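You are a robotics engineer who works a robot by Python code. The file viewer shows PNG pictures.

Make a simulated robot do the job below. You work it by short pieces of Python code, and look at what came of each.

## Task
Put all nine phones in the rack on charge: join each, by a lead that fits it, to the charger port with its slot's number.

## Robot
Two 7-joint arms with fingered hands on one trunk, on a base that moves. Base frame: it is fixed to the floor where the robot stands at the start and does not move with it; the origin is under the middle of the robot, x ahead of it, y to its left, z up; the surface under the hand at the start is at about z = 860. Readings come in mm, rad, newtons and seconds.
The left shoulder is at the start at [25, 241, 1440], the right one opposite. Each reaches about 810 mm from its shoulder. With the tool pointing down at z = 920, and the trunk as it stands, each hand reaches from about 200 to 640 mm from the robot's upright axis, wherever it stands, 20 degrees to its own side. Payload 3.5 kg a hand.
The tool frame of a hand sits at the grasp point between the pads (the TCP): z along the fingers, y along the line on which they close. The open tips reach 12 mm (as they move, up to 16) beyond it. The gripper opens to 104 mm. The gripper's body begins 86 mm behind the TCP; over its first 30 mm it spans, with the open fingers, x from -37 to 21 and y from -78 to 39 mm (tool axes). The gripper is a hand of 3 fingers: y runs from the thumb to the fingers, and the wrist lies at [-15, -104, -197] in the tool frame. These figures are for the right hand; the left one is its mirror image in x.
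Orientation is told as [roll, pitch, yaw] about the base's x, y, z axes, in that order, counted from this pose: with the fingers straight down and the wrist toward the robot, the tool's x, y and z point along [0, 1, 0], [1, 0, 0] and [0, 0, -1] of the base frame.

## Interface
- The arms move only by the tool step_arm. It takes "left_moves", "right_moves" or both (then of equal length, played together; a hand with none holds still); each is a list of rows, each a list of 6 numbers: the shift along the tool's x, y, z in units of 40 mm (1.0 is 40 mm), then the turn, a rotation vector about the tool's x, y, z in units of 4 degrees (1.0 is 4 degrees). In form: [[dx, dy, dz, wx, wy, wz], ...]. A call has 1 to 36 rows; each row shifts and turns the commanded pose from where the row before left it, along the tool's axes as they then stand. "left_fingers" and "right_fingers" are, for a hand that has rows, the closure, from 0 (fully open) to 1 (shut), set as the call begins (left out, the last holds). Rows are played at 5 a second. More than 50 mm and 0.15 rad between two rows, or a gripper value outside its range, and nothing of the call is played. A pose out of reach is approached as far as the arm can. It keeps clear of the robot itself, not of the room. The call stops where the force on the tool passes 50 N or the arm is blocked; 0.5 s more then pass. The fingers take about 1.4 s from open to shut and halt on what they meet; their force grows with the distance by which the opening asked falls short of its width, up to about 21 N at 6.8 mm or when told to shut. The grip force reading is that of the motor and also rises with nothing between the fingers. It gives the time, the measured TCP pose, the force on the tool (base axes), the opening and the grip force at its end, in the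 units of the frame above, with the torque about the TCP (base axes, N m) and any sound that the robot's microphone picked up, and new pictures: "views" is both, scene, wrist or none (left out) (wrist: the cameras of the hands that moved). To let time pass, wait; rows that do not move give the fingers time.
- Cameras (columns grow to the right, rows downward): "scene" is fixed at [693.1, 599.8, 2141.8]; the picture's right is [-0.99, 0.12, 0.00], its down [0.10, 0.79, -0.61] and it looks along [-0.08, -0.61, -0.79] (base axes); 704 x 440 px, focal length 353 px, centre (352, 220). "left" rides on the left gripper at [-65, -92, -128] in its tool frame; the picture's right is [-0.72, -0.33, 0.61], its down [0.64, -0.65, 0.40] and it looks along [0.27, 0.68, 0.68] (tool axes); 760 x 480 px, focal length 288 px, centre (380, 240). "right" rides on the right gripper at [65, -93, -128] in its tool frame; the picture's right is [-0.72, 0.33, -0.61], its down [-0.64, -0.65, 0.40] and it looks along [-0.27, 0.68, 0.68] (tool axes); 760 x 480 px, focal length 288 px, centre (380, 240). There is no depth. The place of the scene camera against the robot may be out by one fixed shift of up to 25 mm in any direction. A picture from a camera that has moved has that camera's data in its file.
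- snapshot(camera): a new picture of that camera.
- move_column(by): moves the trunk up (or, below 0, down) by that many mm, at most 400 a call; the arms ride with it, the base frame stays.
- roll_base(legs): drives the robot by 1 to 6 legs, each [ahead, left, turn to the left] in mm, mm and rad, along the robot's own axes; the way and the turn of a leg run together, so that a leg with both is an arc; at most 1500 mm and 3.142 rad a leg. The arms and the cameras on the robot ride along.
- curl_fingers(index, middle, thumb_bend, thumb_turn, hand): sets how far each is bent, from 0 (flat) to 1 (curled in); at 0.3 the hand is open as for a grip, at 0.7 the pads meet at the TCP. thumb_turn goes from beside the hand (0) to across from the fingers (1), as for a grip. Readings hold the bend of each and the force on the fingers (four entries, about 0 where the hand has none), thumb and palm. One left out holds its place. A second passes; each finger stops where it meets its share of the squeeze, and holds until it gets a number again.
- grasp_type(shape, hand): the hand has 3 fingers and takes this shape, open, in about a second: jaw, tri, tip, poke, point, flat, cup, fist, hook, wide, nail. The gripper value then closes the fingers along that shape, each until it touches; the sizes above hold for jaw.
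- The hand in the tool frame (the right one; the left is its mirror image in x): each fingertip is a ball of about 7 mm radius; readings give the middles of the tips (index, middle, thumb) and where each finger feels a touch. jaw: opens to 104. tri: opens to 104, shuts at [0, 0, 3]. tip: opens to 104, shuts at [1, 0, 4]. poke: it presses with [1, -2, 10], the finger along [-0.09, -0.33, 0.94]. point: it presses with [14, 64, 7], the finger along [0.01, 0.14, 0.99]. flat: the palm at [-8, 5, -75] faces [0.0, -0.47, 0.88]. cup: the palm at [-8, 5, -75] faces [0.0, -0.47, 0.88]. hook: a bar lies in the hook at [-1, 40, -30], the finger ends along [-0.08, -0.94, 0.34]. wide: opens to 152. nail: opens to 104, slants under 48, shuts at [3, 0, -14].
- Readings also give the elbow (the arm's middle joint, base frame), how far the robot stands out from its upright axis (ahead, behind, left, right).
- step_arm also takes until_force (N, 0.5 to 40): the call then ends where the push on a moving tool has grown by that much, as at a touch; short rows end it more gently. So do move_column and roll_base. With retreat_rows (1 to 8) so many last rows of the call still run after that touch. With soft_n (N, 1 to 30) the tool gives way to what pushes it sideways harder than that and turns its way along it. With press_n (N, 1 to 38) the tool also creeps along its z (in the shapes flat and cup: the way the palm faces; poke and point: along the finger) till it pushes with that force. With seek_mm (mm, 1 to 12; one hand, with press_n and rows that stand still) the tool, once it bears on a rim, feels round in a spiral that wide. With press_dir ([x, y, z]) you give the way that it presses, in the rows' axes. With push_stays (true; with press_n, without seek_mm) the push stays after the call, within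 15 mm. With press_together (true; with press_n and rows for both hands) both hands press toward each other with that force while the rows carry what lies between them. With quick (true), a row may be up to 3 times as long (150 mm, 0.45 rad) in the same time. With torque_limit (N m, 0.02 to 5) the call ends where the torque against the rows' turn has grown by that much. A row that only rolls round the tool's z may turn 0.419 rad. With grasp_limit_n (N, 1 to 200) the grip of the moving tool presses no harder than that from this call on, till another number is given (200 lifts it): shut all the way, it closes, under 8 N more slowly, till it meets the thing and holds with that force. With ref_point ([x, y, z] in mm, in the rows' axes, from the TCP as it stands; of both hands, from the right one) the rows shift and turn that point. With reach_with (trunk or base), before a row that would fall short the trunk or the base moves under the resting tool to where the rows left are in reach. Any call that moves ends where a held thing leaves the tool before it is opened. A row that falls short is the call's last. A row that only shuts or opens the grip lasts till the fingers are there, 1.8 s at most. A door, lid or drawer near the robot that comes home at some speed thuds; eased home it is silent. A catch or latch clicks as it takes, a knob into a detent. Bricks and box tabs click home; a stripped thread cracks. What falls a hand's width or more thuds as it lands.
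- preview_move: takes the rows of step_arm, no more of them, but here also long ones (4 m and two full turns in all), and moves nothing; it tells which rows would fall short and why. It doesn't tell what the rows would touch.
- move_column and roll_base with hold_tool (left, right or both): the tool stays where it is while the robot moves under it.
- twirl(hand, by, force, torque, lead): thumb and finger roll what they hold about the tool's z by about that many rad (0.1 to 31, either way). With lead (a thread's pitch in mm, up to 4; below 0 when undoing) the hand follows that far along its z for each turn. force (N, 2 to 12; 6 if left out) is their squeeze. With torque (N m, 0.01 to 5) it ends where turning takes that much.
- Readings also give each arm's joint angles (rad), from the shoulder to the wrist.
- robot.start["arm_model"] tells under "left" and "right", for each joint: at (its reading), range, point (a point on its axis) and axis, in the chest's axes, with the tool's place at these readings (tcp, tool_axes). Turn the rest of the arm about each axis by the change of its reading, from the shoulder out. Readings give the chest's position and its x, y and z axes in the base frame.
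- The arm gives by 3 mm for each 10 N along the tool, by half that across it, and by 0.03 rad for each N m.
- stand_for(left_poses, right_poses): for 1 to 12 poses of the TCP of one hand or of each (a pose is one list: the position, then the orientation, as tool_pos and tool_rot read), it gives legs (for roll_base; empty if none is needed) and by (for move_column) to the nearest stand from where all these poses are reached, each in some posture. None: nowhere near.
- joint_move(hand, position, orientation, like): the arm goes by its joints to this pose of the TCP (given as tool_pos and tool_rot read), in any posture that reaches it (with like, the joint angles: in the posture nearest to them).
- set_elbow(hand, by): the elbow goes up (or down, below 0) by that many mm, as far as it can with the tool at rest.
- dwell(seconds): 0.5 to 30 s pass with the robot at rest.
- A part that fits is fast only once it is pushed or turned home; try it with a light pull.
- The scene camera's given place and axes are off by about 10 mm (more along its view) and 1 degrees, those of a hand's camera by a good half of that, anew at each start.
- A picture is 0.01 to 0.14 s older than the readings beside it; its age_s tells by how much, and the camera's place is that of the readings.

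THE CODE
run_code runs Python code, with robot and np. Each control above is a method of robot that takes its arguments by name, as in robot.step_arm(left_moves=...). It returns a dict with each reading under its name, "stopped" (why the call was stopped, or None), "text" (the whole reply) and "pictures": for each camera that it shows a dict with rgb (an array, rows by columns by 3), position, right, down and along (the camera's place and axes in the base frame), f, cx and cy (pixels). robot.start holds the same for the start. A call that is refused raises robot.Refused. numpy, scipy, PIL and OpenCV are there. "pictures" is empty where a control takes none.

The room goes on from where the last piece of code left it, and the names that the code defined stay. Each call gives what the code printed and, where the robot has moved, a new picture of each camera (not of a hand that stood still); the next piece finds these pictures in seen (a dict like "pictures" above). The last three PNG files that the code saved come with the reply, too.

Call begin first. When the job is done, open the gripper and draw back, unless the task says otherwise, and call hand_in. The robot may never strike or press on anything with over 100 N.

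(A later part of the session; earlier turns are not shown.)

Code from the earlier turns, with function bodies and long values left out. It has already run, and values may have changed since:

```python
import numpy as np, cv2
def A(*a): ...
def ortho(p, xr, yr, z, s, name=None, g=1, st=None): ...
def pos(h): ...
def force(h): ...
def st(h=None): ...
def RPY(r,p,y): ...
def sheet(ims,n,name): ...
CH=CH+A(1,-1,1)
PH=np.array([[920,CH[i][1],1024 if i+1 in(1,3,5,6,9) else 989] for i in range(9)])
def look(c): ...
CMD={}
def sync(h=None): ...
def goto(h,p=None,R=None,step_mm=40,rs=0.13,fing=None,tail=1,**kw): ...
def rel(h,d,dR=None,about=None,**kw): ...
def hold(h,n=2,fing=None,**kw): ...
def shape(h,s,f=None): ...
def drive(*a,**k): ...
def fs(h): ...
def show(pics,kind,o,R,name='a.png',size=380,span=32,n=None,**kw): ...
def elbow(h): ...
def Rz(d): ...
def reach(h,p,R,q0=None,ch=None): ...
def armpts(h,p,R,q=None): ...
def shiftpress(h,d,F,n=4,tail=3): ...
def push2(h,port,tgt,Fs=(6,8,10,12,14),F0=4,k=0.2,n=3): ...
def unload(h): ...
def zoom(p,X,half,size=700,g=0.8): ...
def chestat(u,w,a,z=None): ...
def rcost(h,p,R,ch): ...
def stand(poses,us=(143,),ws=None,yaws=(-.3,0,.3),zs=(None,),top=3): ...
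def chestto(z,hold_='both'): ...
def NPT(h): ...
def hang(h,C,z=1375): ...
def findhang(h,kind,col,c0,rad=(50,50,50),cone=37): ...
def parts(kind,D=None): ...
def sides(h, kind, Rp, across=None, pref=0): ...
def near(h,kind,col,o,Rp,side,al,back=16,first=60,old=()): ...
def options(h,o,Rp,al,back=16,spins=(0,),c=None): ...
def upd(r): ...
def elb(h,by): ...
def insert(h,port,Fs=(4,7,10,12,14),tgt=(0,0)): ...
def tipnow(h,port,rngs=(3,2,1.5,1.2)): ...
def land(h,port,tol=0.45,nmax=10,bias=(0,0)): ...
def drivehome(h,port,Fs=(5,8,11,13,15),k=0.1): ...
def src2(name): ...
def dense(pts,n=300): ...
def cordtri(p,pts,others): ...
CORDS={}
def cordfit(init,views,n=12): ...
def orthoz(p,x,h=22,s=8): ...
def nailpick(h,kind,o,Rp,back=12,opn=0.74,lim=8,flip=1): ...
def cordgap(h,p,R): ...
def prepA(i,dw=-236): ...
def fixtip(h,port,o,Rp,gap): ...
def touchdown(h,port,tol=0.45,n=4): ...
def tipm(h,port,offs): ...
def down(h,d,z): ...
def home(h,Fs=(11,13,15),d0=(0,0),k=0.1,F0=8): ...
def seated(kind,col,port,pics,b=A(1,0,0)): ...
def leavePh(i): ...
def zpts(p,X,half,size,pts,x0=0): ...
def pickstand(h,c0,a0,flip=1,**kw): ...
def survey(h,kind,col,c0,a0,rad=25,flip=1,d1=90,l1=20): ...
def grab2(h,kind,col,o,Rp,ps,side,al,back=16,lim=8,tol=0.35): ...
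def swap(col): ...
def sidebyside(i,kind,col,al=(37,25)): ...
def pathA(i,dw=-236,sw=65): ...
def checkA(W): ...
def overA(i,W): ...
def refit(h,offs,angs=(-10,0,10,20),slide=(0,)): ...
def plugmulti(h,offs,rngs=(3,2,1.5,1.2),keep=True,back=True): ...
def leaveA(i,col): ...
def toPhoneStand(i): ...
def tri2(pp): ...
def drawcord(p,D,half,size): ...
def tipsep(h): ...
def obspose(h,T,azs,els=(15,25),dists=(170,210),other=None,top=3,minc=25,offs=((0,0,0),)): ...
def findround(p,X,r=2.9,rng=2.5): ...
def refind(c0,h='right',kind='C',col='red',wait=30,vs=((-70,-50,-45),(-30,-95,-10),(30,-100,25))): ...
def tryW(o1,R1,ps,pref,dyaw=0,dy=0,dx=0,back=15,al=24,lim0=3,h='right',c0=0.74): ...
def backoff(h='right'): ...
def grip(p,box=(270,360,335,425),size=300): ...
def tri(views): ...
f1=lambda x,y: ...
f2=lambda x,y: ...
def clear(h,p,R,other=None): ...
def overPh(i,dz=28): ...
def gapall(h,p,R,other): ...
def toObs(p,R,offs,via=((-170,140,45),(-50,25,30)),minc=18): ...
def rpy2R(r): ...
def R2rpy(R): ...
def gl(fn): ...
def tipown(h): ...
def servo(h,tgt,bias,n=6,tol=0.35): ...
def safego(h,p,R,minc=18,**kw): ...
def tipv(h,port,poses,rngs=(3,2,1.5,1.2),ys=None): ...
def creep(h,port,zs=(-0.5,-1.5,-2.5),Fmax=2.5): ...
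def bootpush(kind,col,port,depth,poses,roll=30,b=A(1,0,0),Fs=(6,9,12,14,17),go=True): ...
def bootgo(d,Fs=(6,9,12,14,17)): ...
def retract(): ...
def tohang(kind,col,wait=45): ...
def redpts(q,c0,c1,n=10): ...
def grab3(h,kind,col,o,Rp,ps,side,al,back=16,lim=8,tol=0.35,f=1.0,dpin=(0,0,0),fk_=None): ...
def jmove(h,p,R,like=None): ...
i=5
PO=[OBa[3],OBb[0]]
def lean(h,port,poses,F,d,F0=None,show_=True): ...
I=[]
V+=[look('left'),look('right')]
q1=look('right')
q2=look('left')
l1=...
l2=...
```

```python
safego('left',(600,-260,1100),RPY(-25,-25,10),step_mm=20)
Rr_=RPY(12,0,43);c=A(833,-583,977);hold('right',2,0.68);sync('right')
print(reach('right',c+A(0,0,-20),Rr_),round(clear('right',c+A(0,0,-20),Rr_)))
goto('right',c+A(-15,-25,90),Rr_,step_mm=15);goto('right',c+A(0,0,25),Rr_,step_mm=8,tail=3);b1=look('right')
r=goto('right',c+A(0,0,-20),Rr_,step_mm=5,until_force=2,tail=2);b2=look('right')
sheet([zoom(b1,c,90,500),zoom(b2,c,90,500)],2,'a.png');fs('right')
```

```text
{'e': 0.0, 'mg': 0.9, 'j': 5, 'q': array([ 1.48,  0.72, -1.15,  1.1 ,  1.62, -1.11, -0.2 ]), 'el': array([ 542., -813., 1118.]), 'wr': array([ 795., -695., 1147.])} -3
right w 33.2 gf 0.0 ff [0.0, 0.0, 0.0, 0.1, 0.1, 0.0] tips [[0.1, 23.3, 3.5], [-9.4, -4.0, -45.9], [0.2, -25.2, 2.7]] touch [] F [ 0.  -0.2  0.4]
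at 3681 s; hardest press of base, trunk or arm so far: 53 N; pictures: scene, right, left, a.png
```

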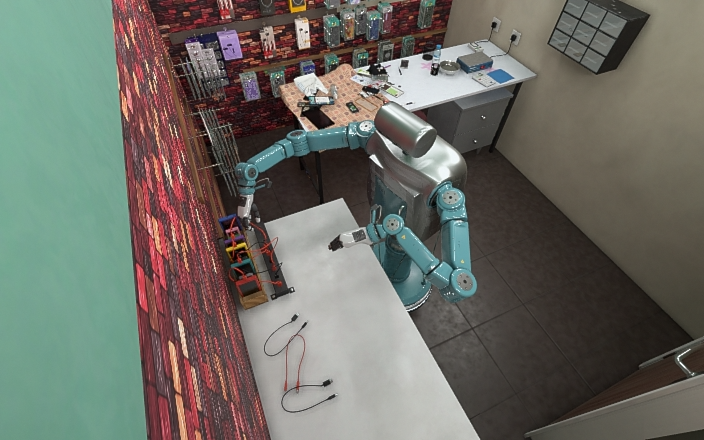

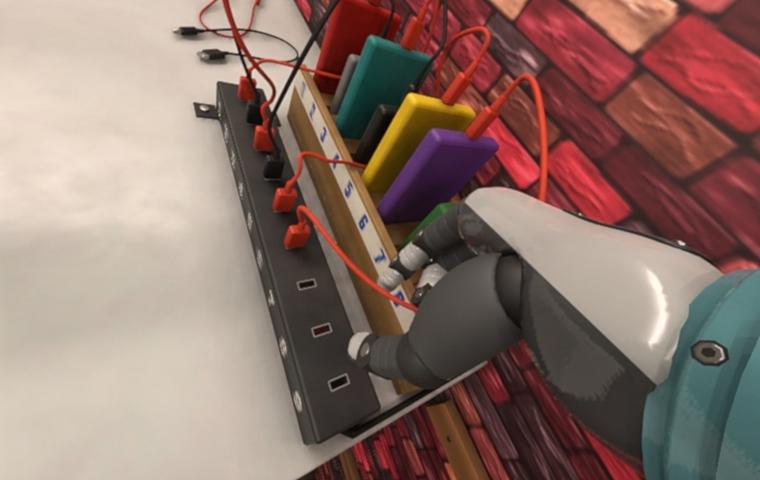

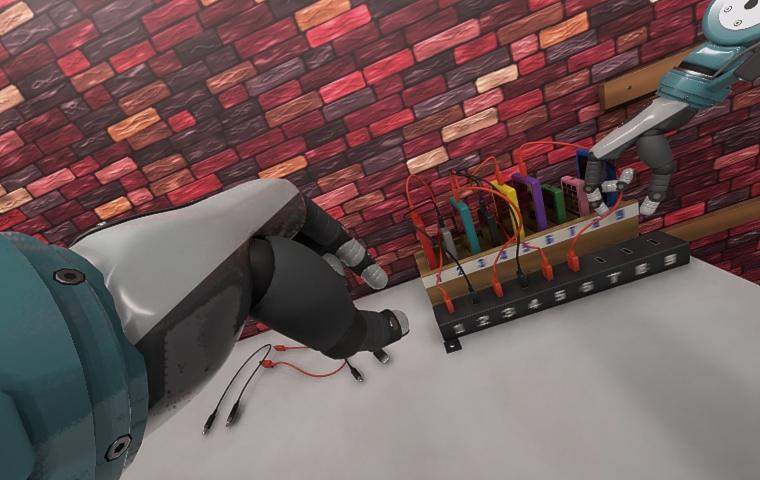

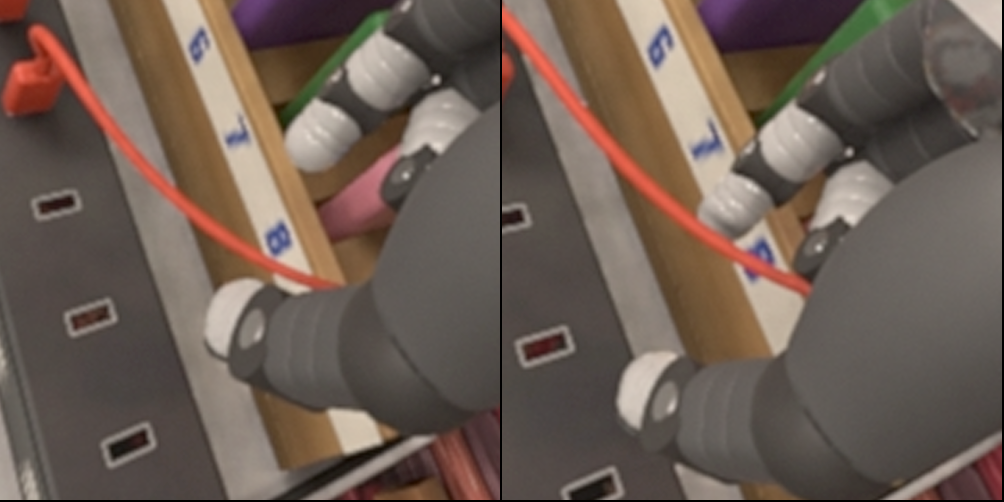

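```python
rel('right',(-8,0,0),step_mm=4);hold('right',6,1.0,grasp_limit_n=3);fs('right');sync('right');I=[]
for q in ((800,-565,990),(778,-525,1015),(772,-480,1025),(785,-445,1020)):
    r=goto('right',q,Rr_,step_mm=6,until_force=1.8,tail=2);I.append(zoom(look('left'),A(830,-500,1000),130,450));print(force('right').round(1))
    if r['stopped']:break
sheet(I,4,'a.png')
```

```text
right w 0.2 gf 3.1 ff [0.1, 0.0, 0.0, 0.1, 0.0, 0.0] tips [[1.9, 3.6, 4.0], [-9.5, -4.4, -52.3], [-0.1, -5.2, 2.9]] touch [] F [ 0.8 -0.  -0.1]
[ 0.1 -0.  -0.8]
[ 1.2 -0.1 -0.7]
STOP stopped in row 6 (right hand): the force on the tool changed by as much as was asked; the commanded pose now lies on the row's line, as far along as the tool got
[ 0.3  0.3 -0.6]
at 3692 s; hardest press of base, trunk or arm so far: 53 N; pictures: scene, right, a.png
```

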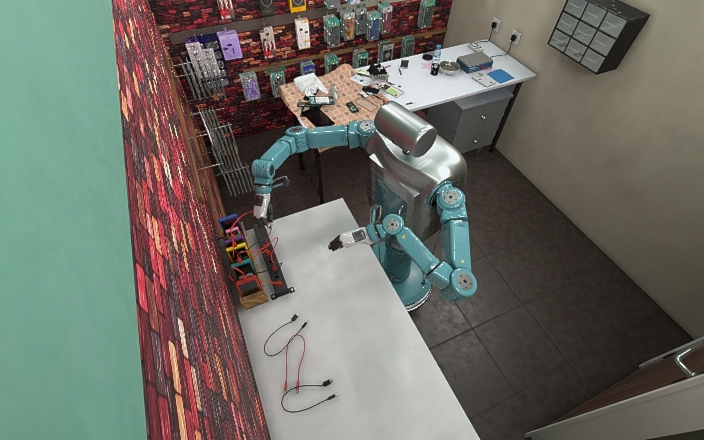

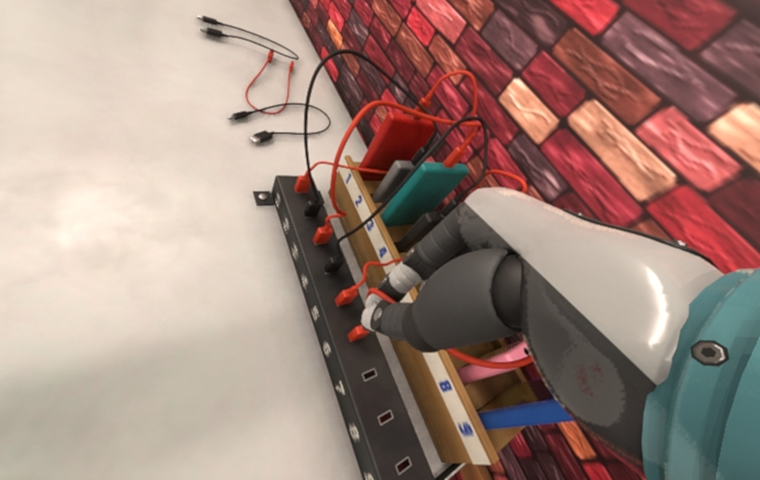

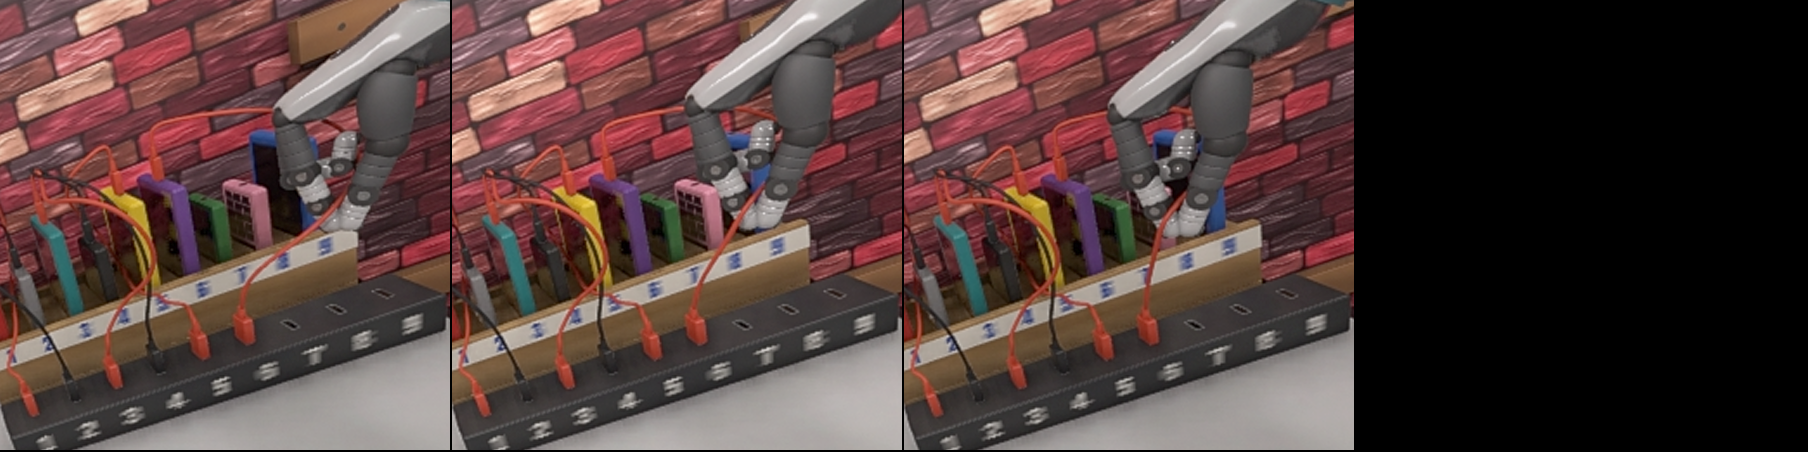

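```python
sync('right');print(pos('right'));I=[]
for q,Rq in (((780,-495,1003),RPY(8,0,65)),((780,-480,1003),RPY(0,0,95)),((785,-455,998),RPY(-5,0,115))):
    print(reach('right',q,Rq)['mg'],cordgap('right',A(*q),Rq),round(clear('right',A(*q),Rq,armpts('left',*CMD['left']))))
    r=goto('right',q,Rq,step_mm=5,rs=0.05,until_force=1.8,tail=2);I.append(zoom(look('left'),A(830,-500,1020),130,500));print(force('right').round(1))
    if r['stopped']:break
sheet(I,3,'a.png')
```

```text
[ 776.69 -504.61 1018.2 ]
0.74 {2: 124, 3: 42, 1: 165, 4: 31, 5: 59, 6: 37} 60
[ 0.  -0.2  0. ]
0.55 {2: 108, 3: 22, 1: 156, 4: 34, 5: 61, 6: 34} 59
[-0.4 -0.1 -0.4]
0.4 {2: 89, 3: 4, 1: 134, 4: 21, 5: 50, 6: 39} 54
[-0.3 -0.8 -0.7]
at 3699 s; hardest press of base, trunk or arm so far: 53 N; pictures: scene, right, a.png
```

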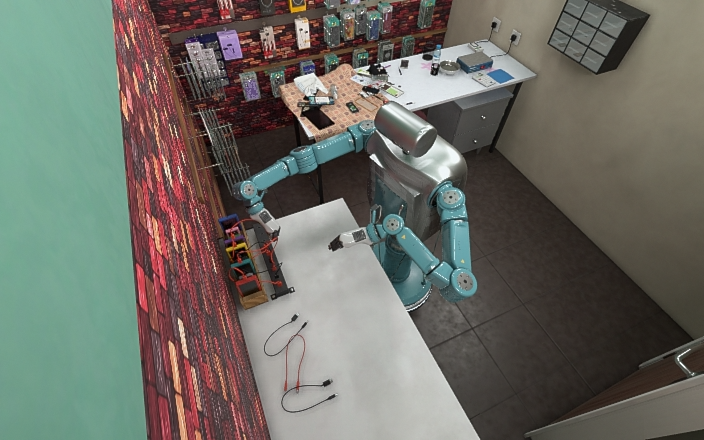

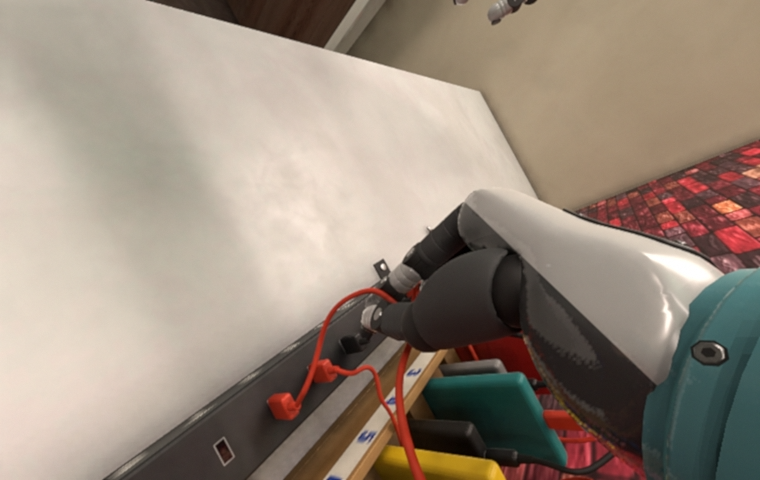

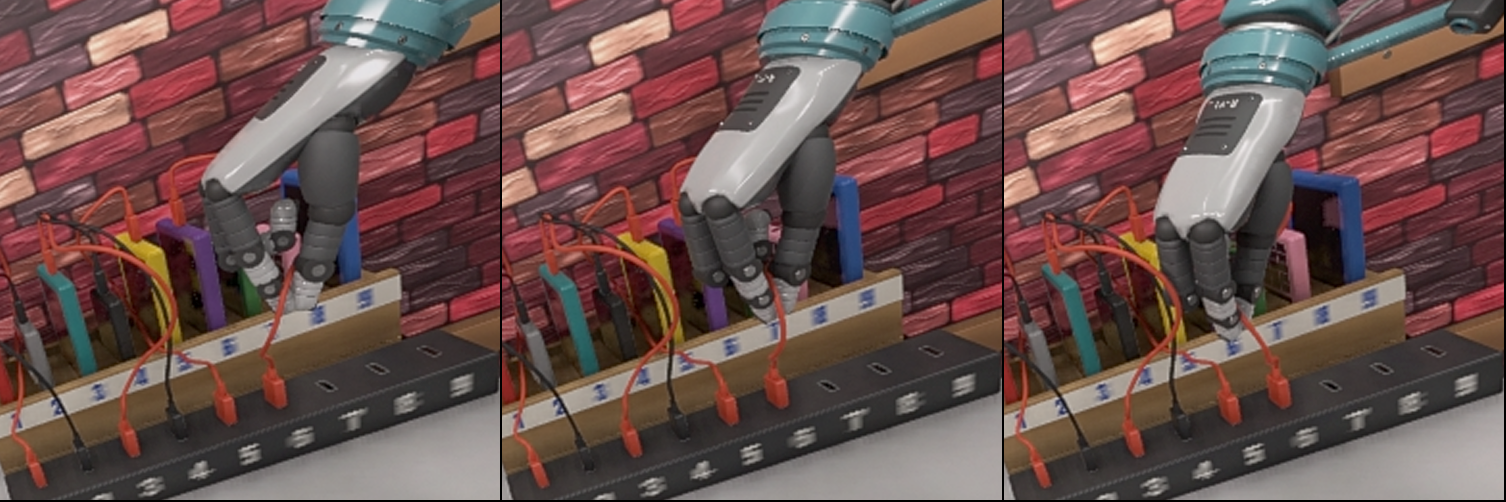

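```python
hold('right',4,0.76);sync('right')
r=rel('right',(-10,-5,45),step_mm=5,until_force=1.5);r=rel('right',(-10,-30,70),step_mm=8,until_force=1.5)
goto('right',(770,-660,1130),RPY(25,0,20),step_mm=15,tail=3);q1=look('right')
goto('left',(670,-380,1100),RPY(-20,-35,5),step_mm=20,tail=3);q2=look('left')
sheet([zoom(q1,A(850,-520,990),140,760),zoom(q2,A(850,-520,990),140,760)],2,'a.png')
```

```text
at 3713 s; hardest press of base, trunk or arm so far: 53 N; pictures: scene, right, left, a.png
```

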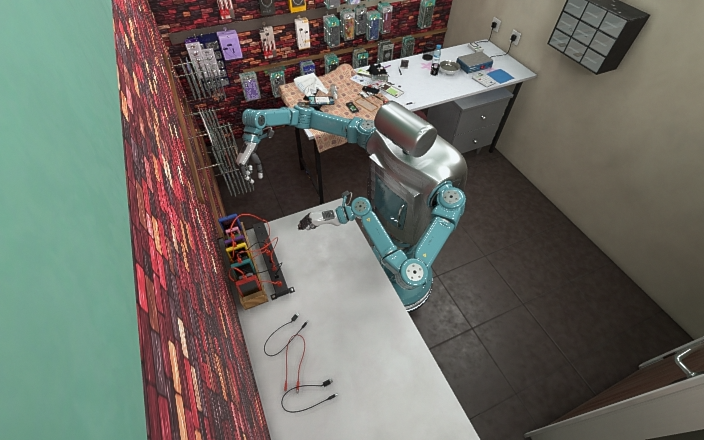

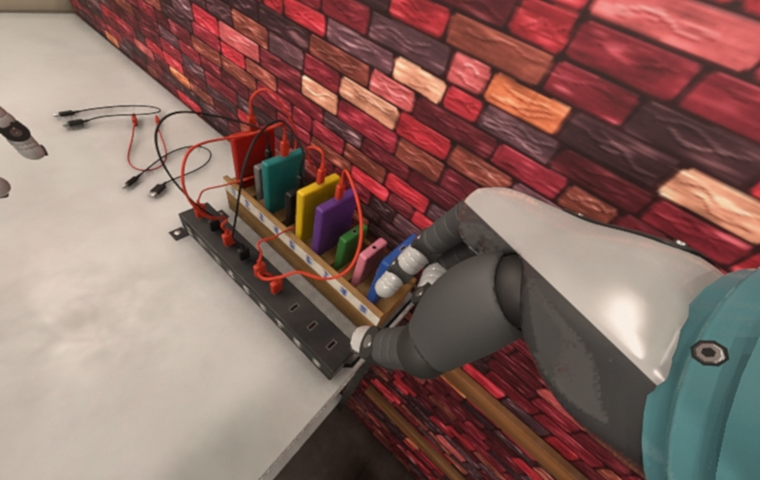

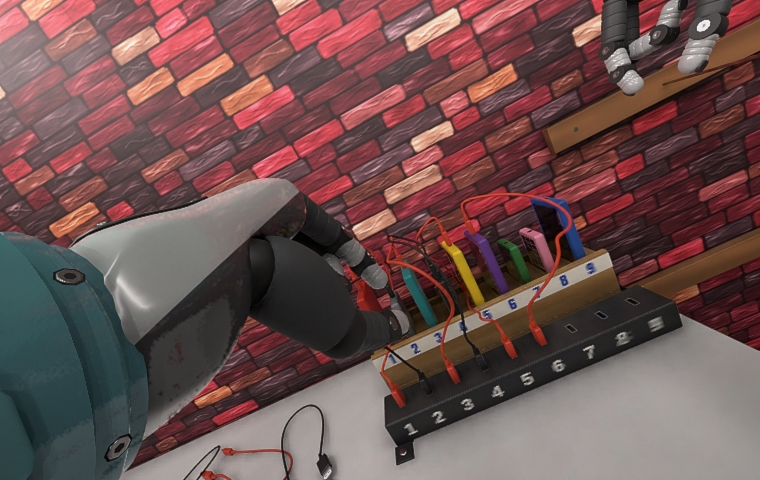

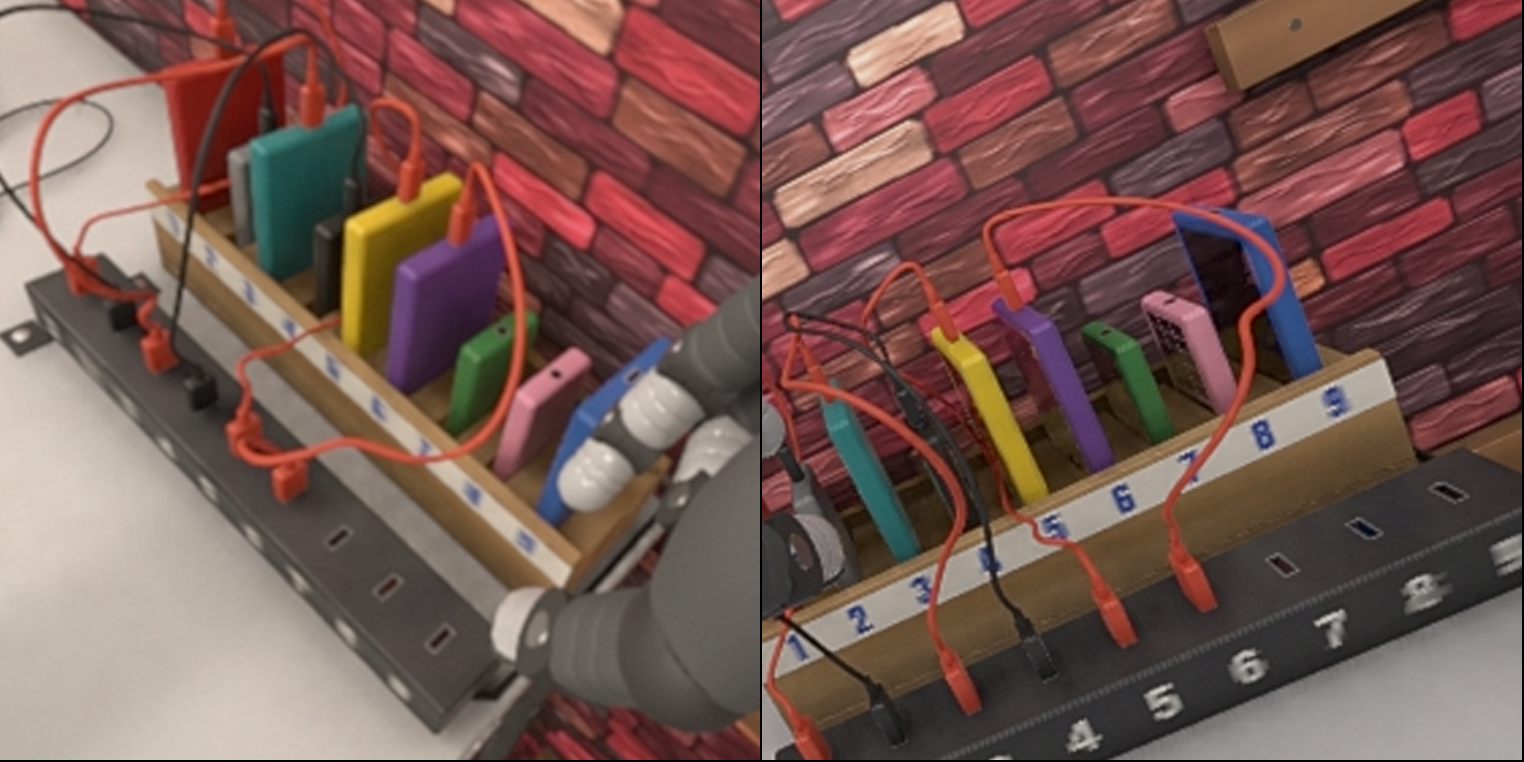

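```python
X_=A(850,-520,990)
la=zpts(q1,X_,140,760,[(265,455),(240,440),(250,460),(300,452),(350,443),(400,458),(450,450),(495,420),(518,360),(520,290),(505,220),(482,172),(470,180)])
lb=zpts(q2,X_,140,760,[(1172,535),(1172,500),(1205,455),(1240,395),(1248,350),(1250,318),(1278,285),(1265,240),(1215,213),(1150,202),(1080,202),(1010,212),(990,235)],x0=762)
CORDS[6]=cordfit([CH[5]+A(0,0,33),(800,-490,960),(800,-520,990),(825,-555,1005),(845,-580,1025),(875,-560,1055),(910,-510,1075),PH[5]+A(0,0,33)],[(q1,la),(q2,lb)],14);print(CORDS[6].round())
```

```text
cord len 341.0 cost 18.6
[[ 817. -496.  930.]
 [ 796. -490.  946.]
 [ 791. -495.  969.]
 [ 788. -515.  985.]
 [ 788. -534. 1004.]
 [ 800. -551. 1020.]
 [ 813. -573. 1022.]
 [ 834. -586. 1027.]
 [ 856. -586. 1039.]
 [ 874. -572. 1051.]
 [ 890. -555. 1062.]
 [ 903. -533. 1070.]
 [ 913. -511. 1076.]
 [ 921. -496. 1056.]]
at 3713 s; hardest press of base, trunk or arm so far: 53 N; pictures: none, as the robot has not moved
```

```python
goto('left',(610,-280,1100),RPY(-25,-28,10),step_mm=20)
Rr_=RPY(-5,0,88);c=A(838,-586,1029);hold('right',2,0.70);sync('right')
print(reach('right',c+A(0,0,-20),Rr_),round(clear('right',c+A(0,0,-20),Rr_)))
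goto('right',c+A(-10,-15,80),Rr_,step_mm=15);r=goto('right',c+A(0,0,-18),Rr_,step_mm=6,until_force=1.8,tail=2);I=[zoom(look('left'),A(830,-500,1030),130,450)]
hold('right',6,1.0,grasp_limit_n=3);fs('right');sync('right')
for q in ((822,-550,1042),(812,-495,1058),(818,-450,1058),(832,-425,1050)):
    r=goto('right',q,Rr_,step_mm=6,until_force=1.8,tail=2);I.append(zoom(look('left'),A(830,-500,1030),130,450));print(force('right').round(1),pos('right').round())
    if r['stopped']:break
sheet(I,3,'a.png')
```

```text
{'e': 0.0, 'mg': 0.54, 'j': 5, 'q': array([ 1.63,  0.52, -1.07,  0.7 ,  1.74, -1.47, -1.2 ]), 'el': array([ 564., -755., 1157.]), 'wr': array([ 832., -690., 1207.])} 27
right w 0.2 gf 3.6 ff [0.0, 0.1, 0.1, 0.0, 0.0, 0.1] tips [[2.4, 5.9, 3.6], [-7.8, -2.4, -53.2], [-0.3, -4.5, 3.7]] touch [] F [-0.6 -0.2  0.8]
[ 0.5 -0.1  0. ] [ 823. -551. 1043.]
[ 0.2 -0.5  1. ] [ 812. -494. 1057.]
[ 0.6  1.3 -0.9] [ 817. -451. 1058.]
goto off right [-0.71 -4.88  0.2 ] [-0. -0.  0.]
[ 0.2 -0.9  0. ] [ 831. -430. 1050.]
at 3735 s; hardest press of base, trunk or arm so far: 53 N; pictures: scene, right, left, a.png
```

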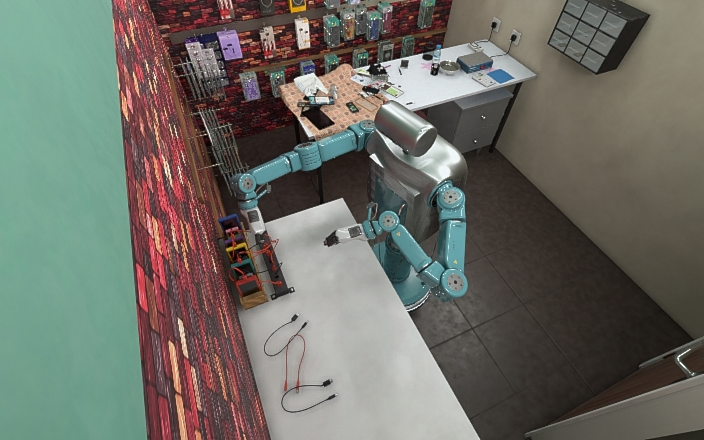

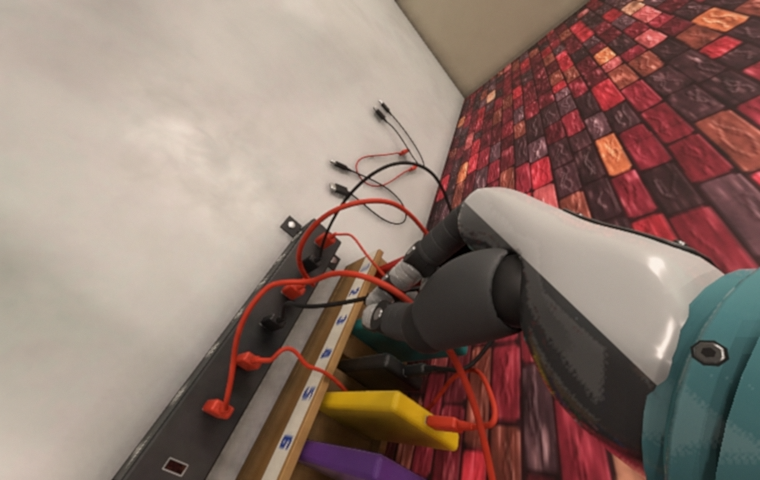

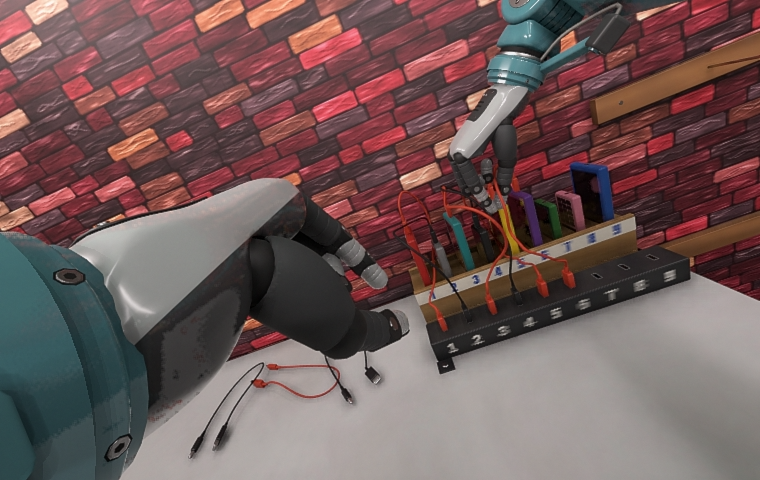

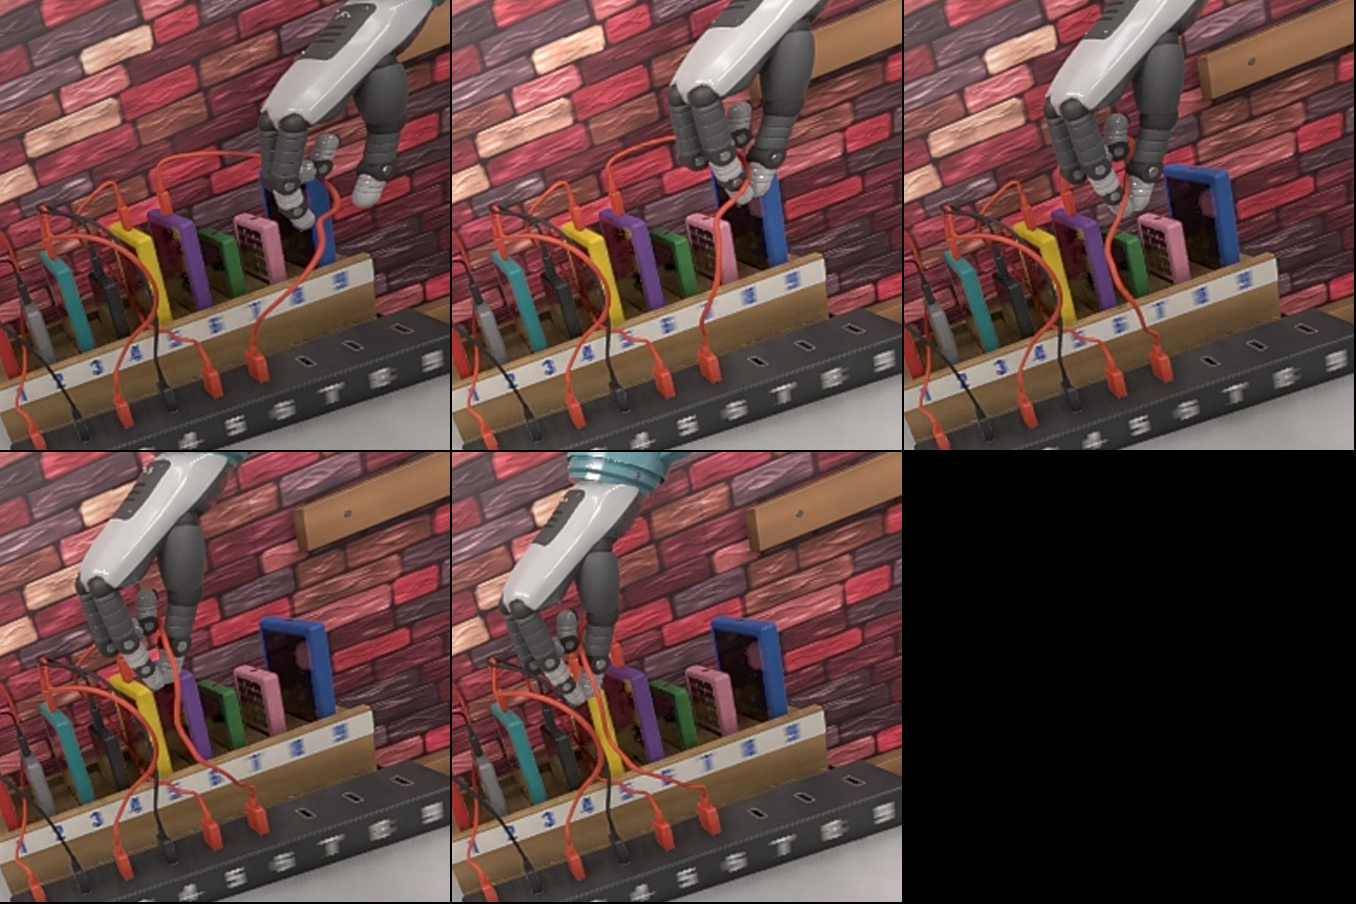

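```python
upd(robot.dwell(seconds=5));sync('right');rel('right',(-8,-12,4),step_mm=4,until_force=1.8)
hold('right',4,0.80);sync('right')
r=rel('right',(-10,-5,55),step_mm=5,until_force=1.5);r=rel('right',(-15,-40,50),step_mm=8,until_force=1.5)
goto('right',(770,-660,1140),RPY(25,0,20),step_mm=15,tail=3);q1=look('right')
goto('left',(670,-380,1100),RPY(-20,-35,5),step_mm=20,tail=3);q2=look('left')
sheet([zoom(q1,X_,140,760),zoom(q2,X_,140,760)],2,'a.png')
```

```text
at 3754 s; hardest press of base, trunk or arm so far: 53 N; pictures: scene, right, left, a.png
```

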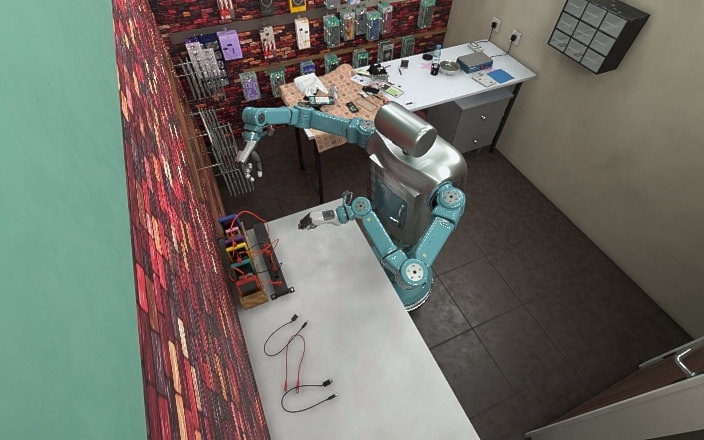

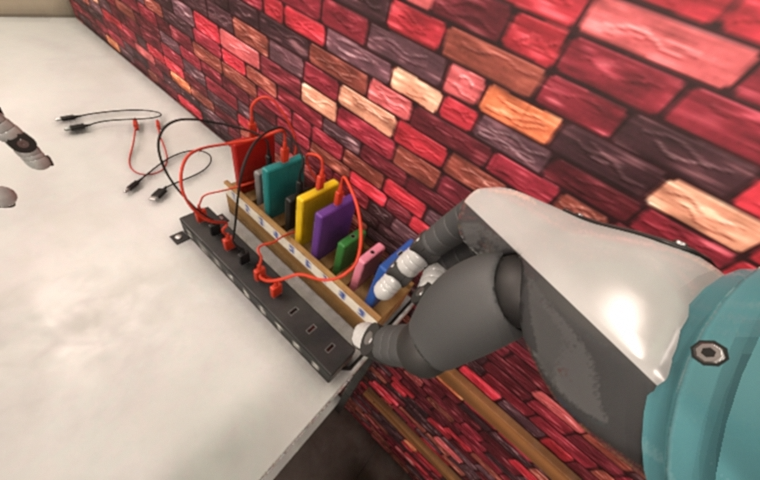

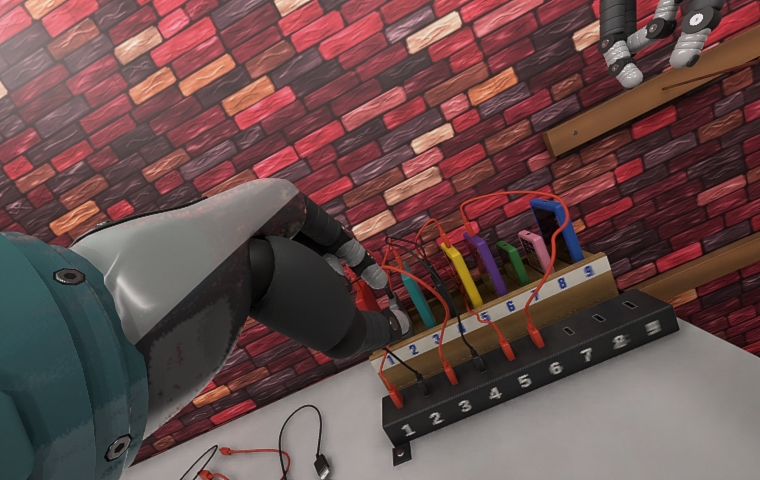

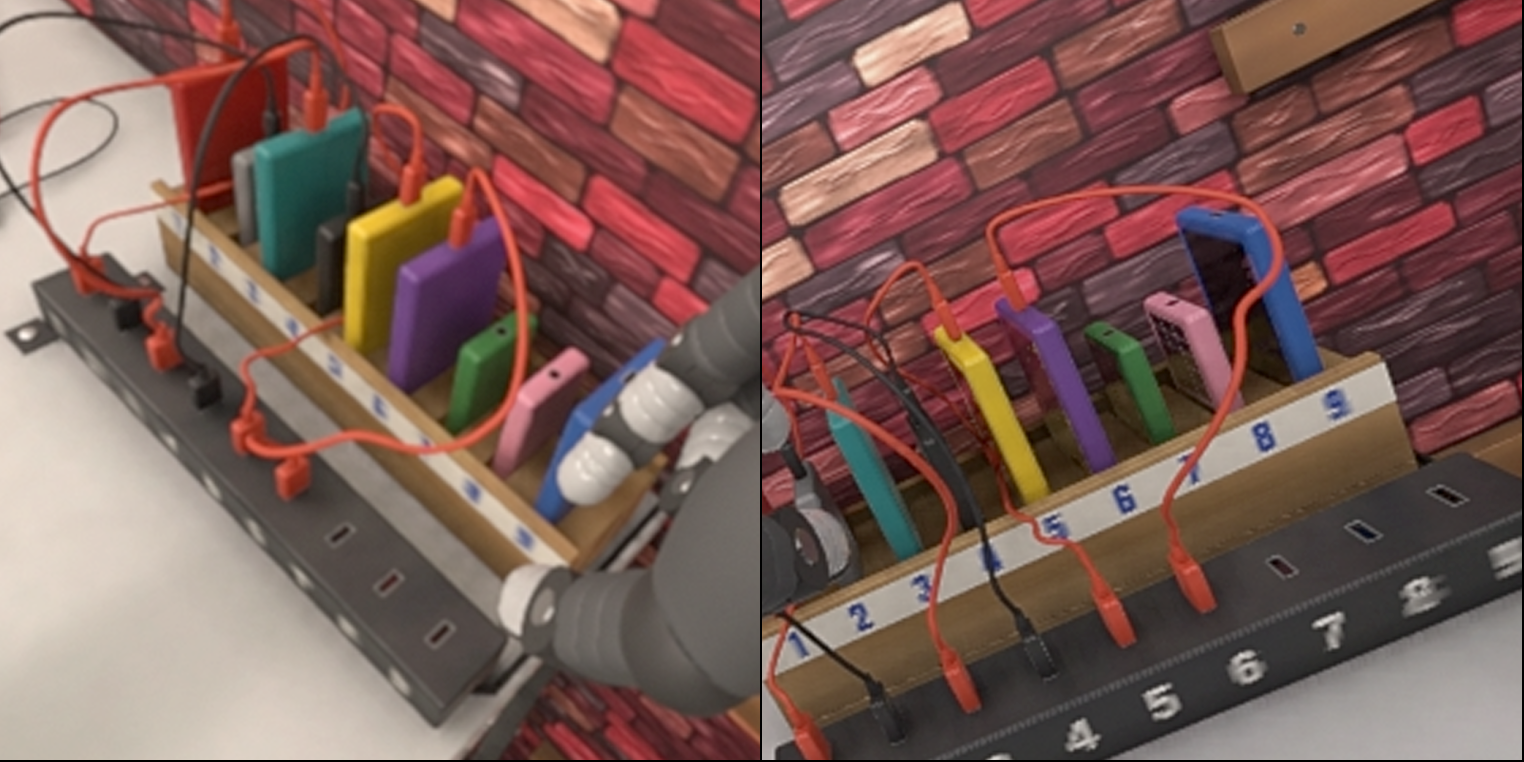

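```python
CORDS[6][6:11,2]+=5
safego('left',(620,-250,1120),RPY(-15,-20,10),step_mm=20,tail=0);safego('right',(620,-680,1140),RPY(25,0,0),step_mm=20)
chestto(1330)
for fl in (1,-1):print(fl,pickstand('left',(810,-173),(-.85,-.5),flip=fl,us=(100,140),ws=(-600,-500,-400,-300,-200,-100),yaws=(-.6,-.3,0,.3),zs=(1170,1220,1270)))
for fl in (1,-1):print(fl,pickstand('left',(785,88),(-1,0),flip=fl,us=(100,140),ws=(-400,-300,-200,-100,0,100),yaws=(-.6,-.3,0,.3),zs=(1170,1220,1270)))
```

```text
yaw -60
stand [(np.float64(0.95), 140, -200, -0.6, 1170), (np.float64(1.12), 140, -100, -0.6, 1170), (np.float64(2.12), 140, -200, -0.6, 1220)]
1 (140, -200, -0.6, 1170)
yaw 120
stand [(np.float64(19.36), 100, -600, -0.6, 1170), (np.float64(25.51), 140, -600, -0.6, 1170), (np.float64(26.77), 140, -600, -0.6, 1220)]
-1 (100, -600, -0.6, 1170)
yaw -90
stand [(np.float64(26.83), 140, 0, -0.6, 1170), (np.float64(27.45), 140, 100, -0.6, 1170), (np.float64(36.87), 140, -100, -0.6, 1170)]
1 (140, 0, -0.6, 1170)
yaw 90
stand [(np.float64(0.62), 140, -400, -0.6, 1270), (np.float64(0.69), 100, -400, -0.6, 1220), (np.float64(0.78), 140, -400, -0.6, 1220)]
-1 (140, -400, -0.6, 1270)
at 3761 s; hardest press of base, trunk or arm so far: 53 N; pictures: scene, right, left
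```

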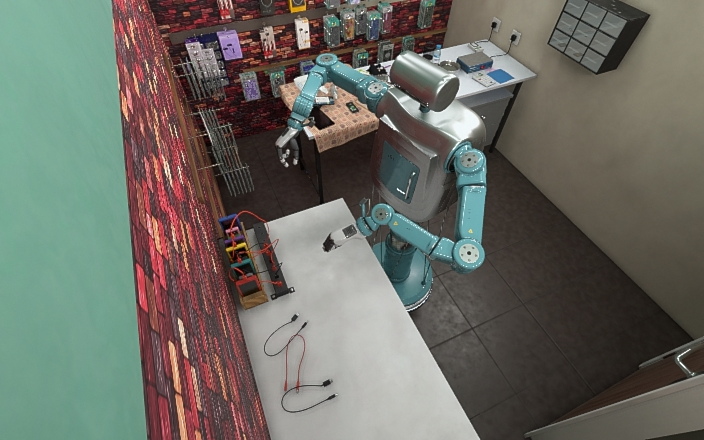

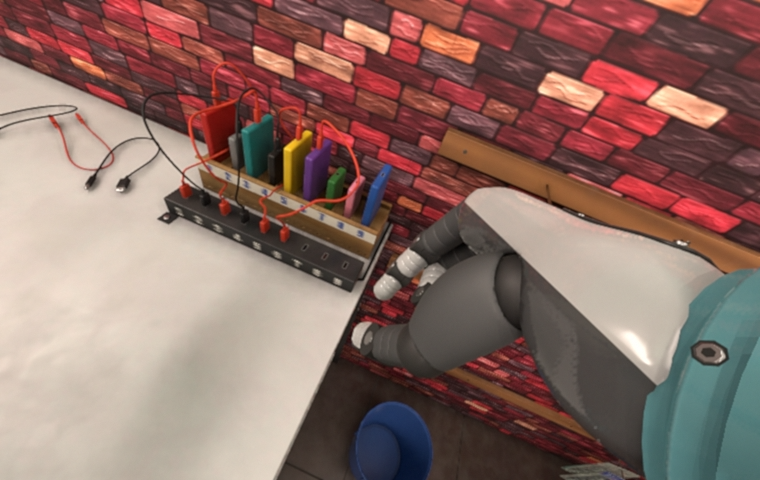

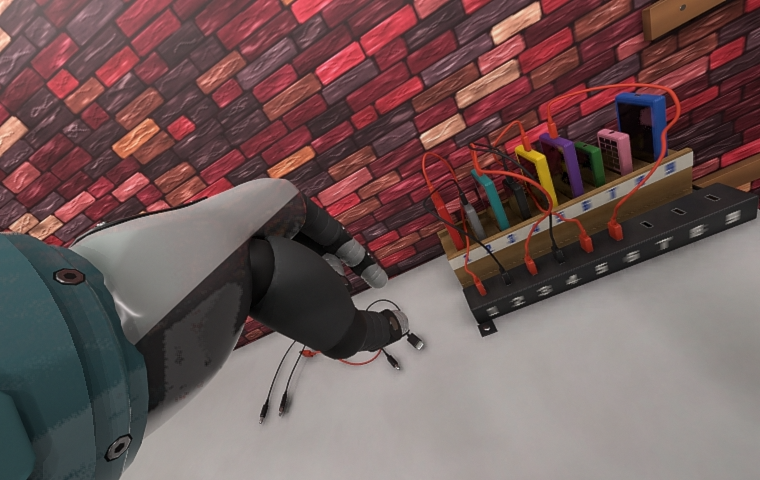

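```python
drive(138,-180,-0.55);chestto(1190);st();shape('left','nail',0.74)
safego('left',(760,-80,1020),RPY(-10,-10,-40),step_mm=20)
q1=look('left')
o,Rp,ps=survey('left','A','black',(810,-173),(-.85,-.5));st();print(elbow('left'))
show(ps,'A',o,Rp,size=420,span=60)
sheet([ortho(q1,(740,990),(-220,160),863,2.6),ortho(ps[0],(740,990),(-220,160),863,2.6)],1,'b.png')
```

```text
left p [ 641.47 -349.46 1121.4 ] rpy [-15.  -19.9 -33.6] F [-0.1  0.3 -0.3] w 20.7 gf 0.1 q [ 1.5   0.8  -1.06  2.26  0.78 -1.44  1.33]
right p [ 344.21 -661.68 1142.9 ] rpy [ 24.9   0.2 -43.5] F [-0.1  0.9  1. ] w 19.2 gf 0.0 q [ 1.7   1.55 -1.06  2.28  1.56 -1.27  1.15]
base [ 139.27 -182.5    -0.55] chest [ 183.6  -206.49 1193.3 ] t 3767.8 stopped None
survey [ 795.87 -179.85  865.92] a [-0.85 -0.53 -0.02] b [-0.52  0.83 -0.19] {'n': 255, 'med': 0.09, 'good': 238, 'sh': [[0.3, 0.0], [-0.1, -0.0]], 'alt': [238, 238, 228, 189], 'coarse': 0.98} [37, 48]
left p [ 834.9  -169.11  908.2 ] rpy [ 10.    0.  -59.6] F [0.5 0.6 0.7] w 27.8 gf 0.2 q [ 1.28  1.08 -1.24  1.55  1.24 -0.86 -0.07]
right p [ 343.92 -662.33 1141.3 ] rpy [ 24.9   0.2 -43.5] F [-0.6 -0.1  0.3] w 19.2 gf 0.1 q [ 1.7   1.55 -1.05  2.28  1.57 -1.28  1.15]
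base [ 139.27 -182.5    -0.55] chest [ 184.46 -207.47 1191.1 ] t 3779.2 stopped None
[ 586.56  126.67 1128.5 ]
at 3779 s; hardest press of base, trunk or arm so far: 53 N; pictures: scene, right, left, a.png, b.png
```

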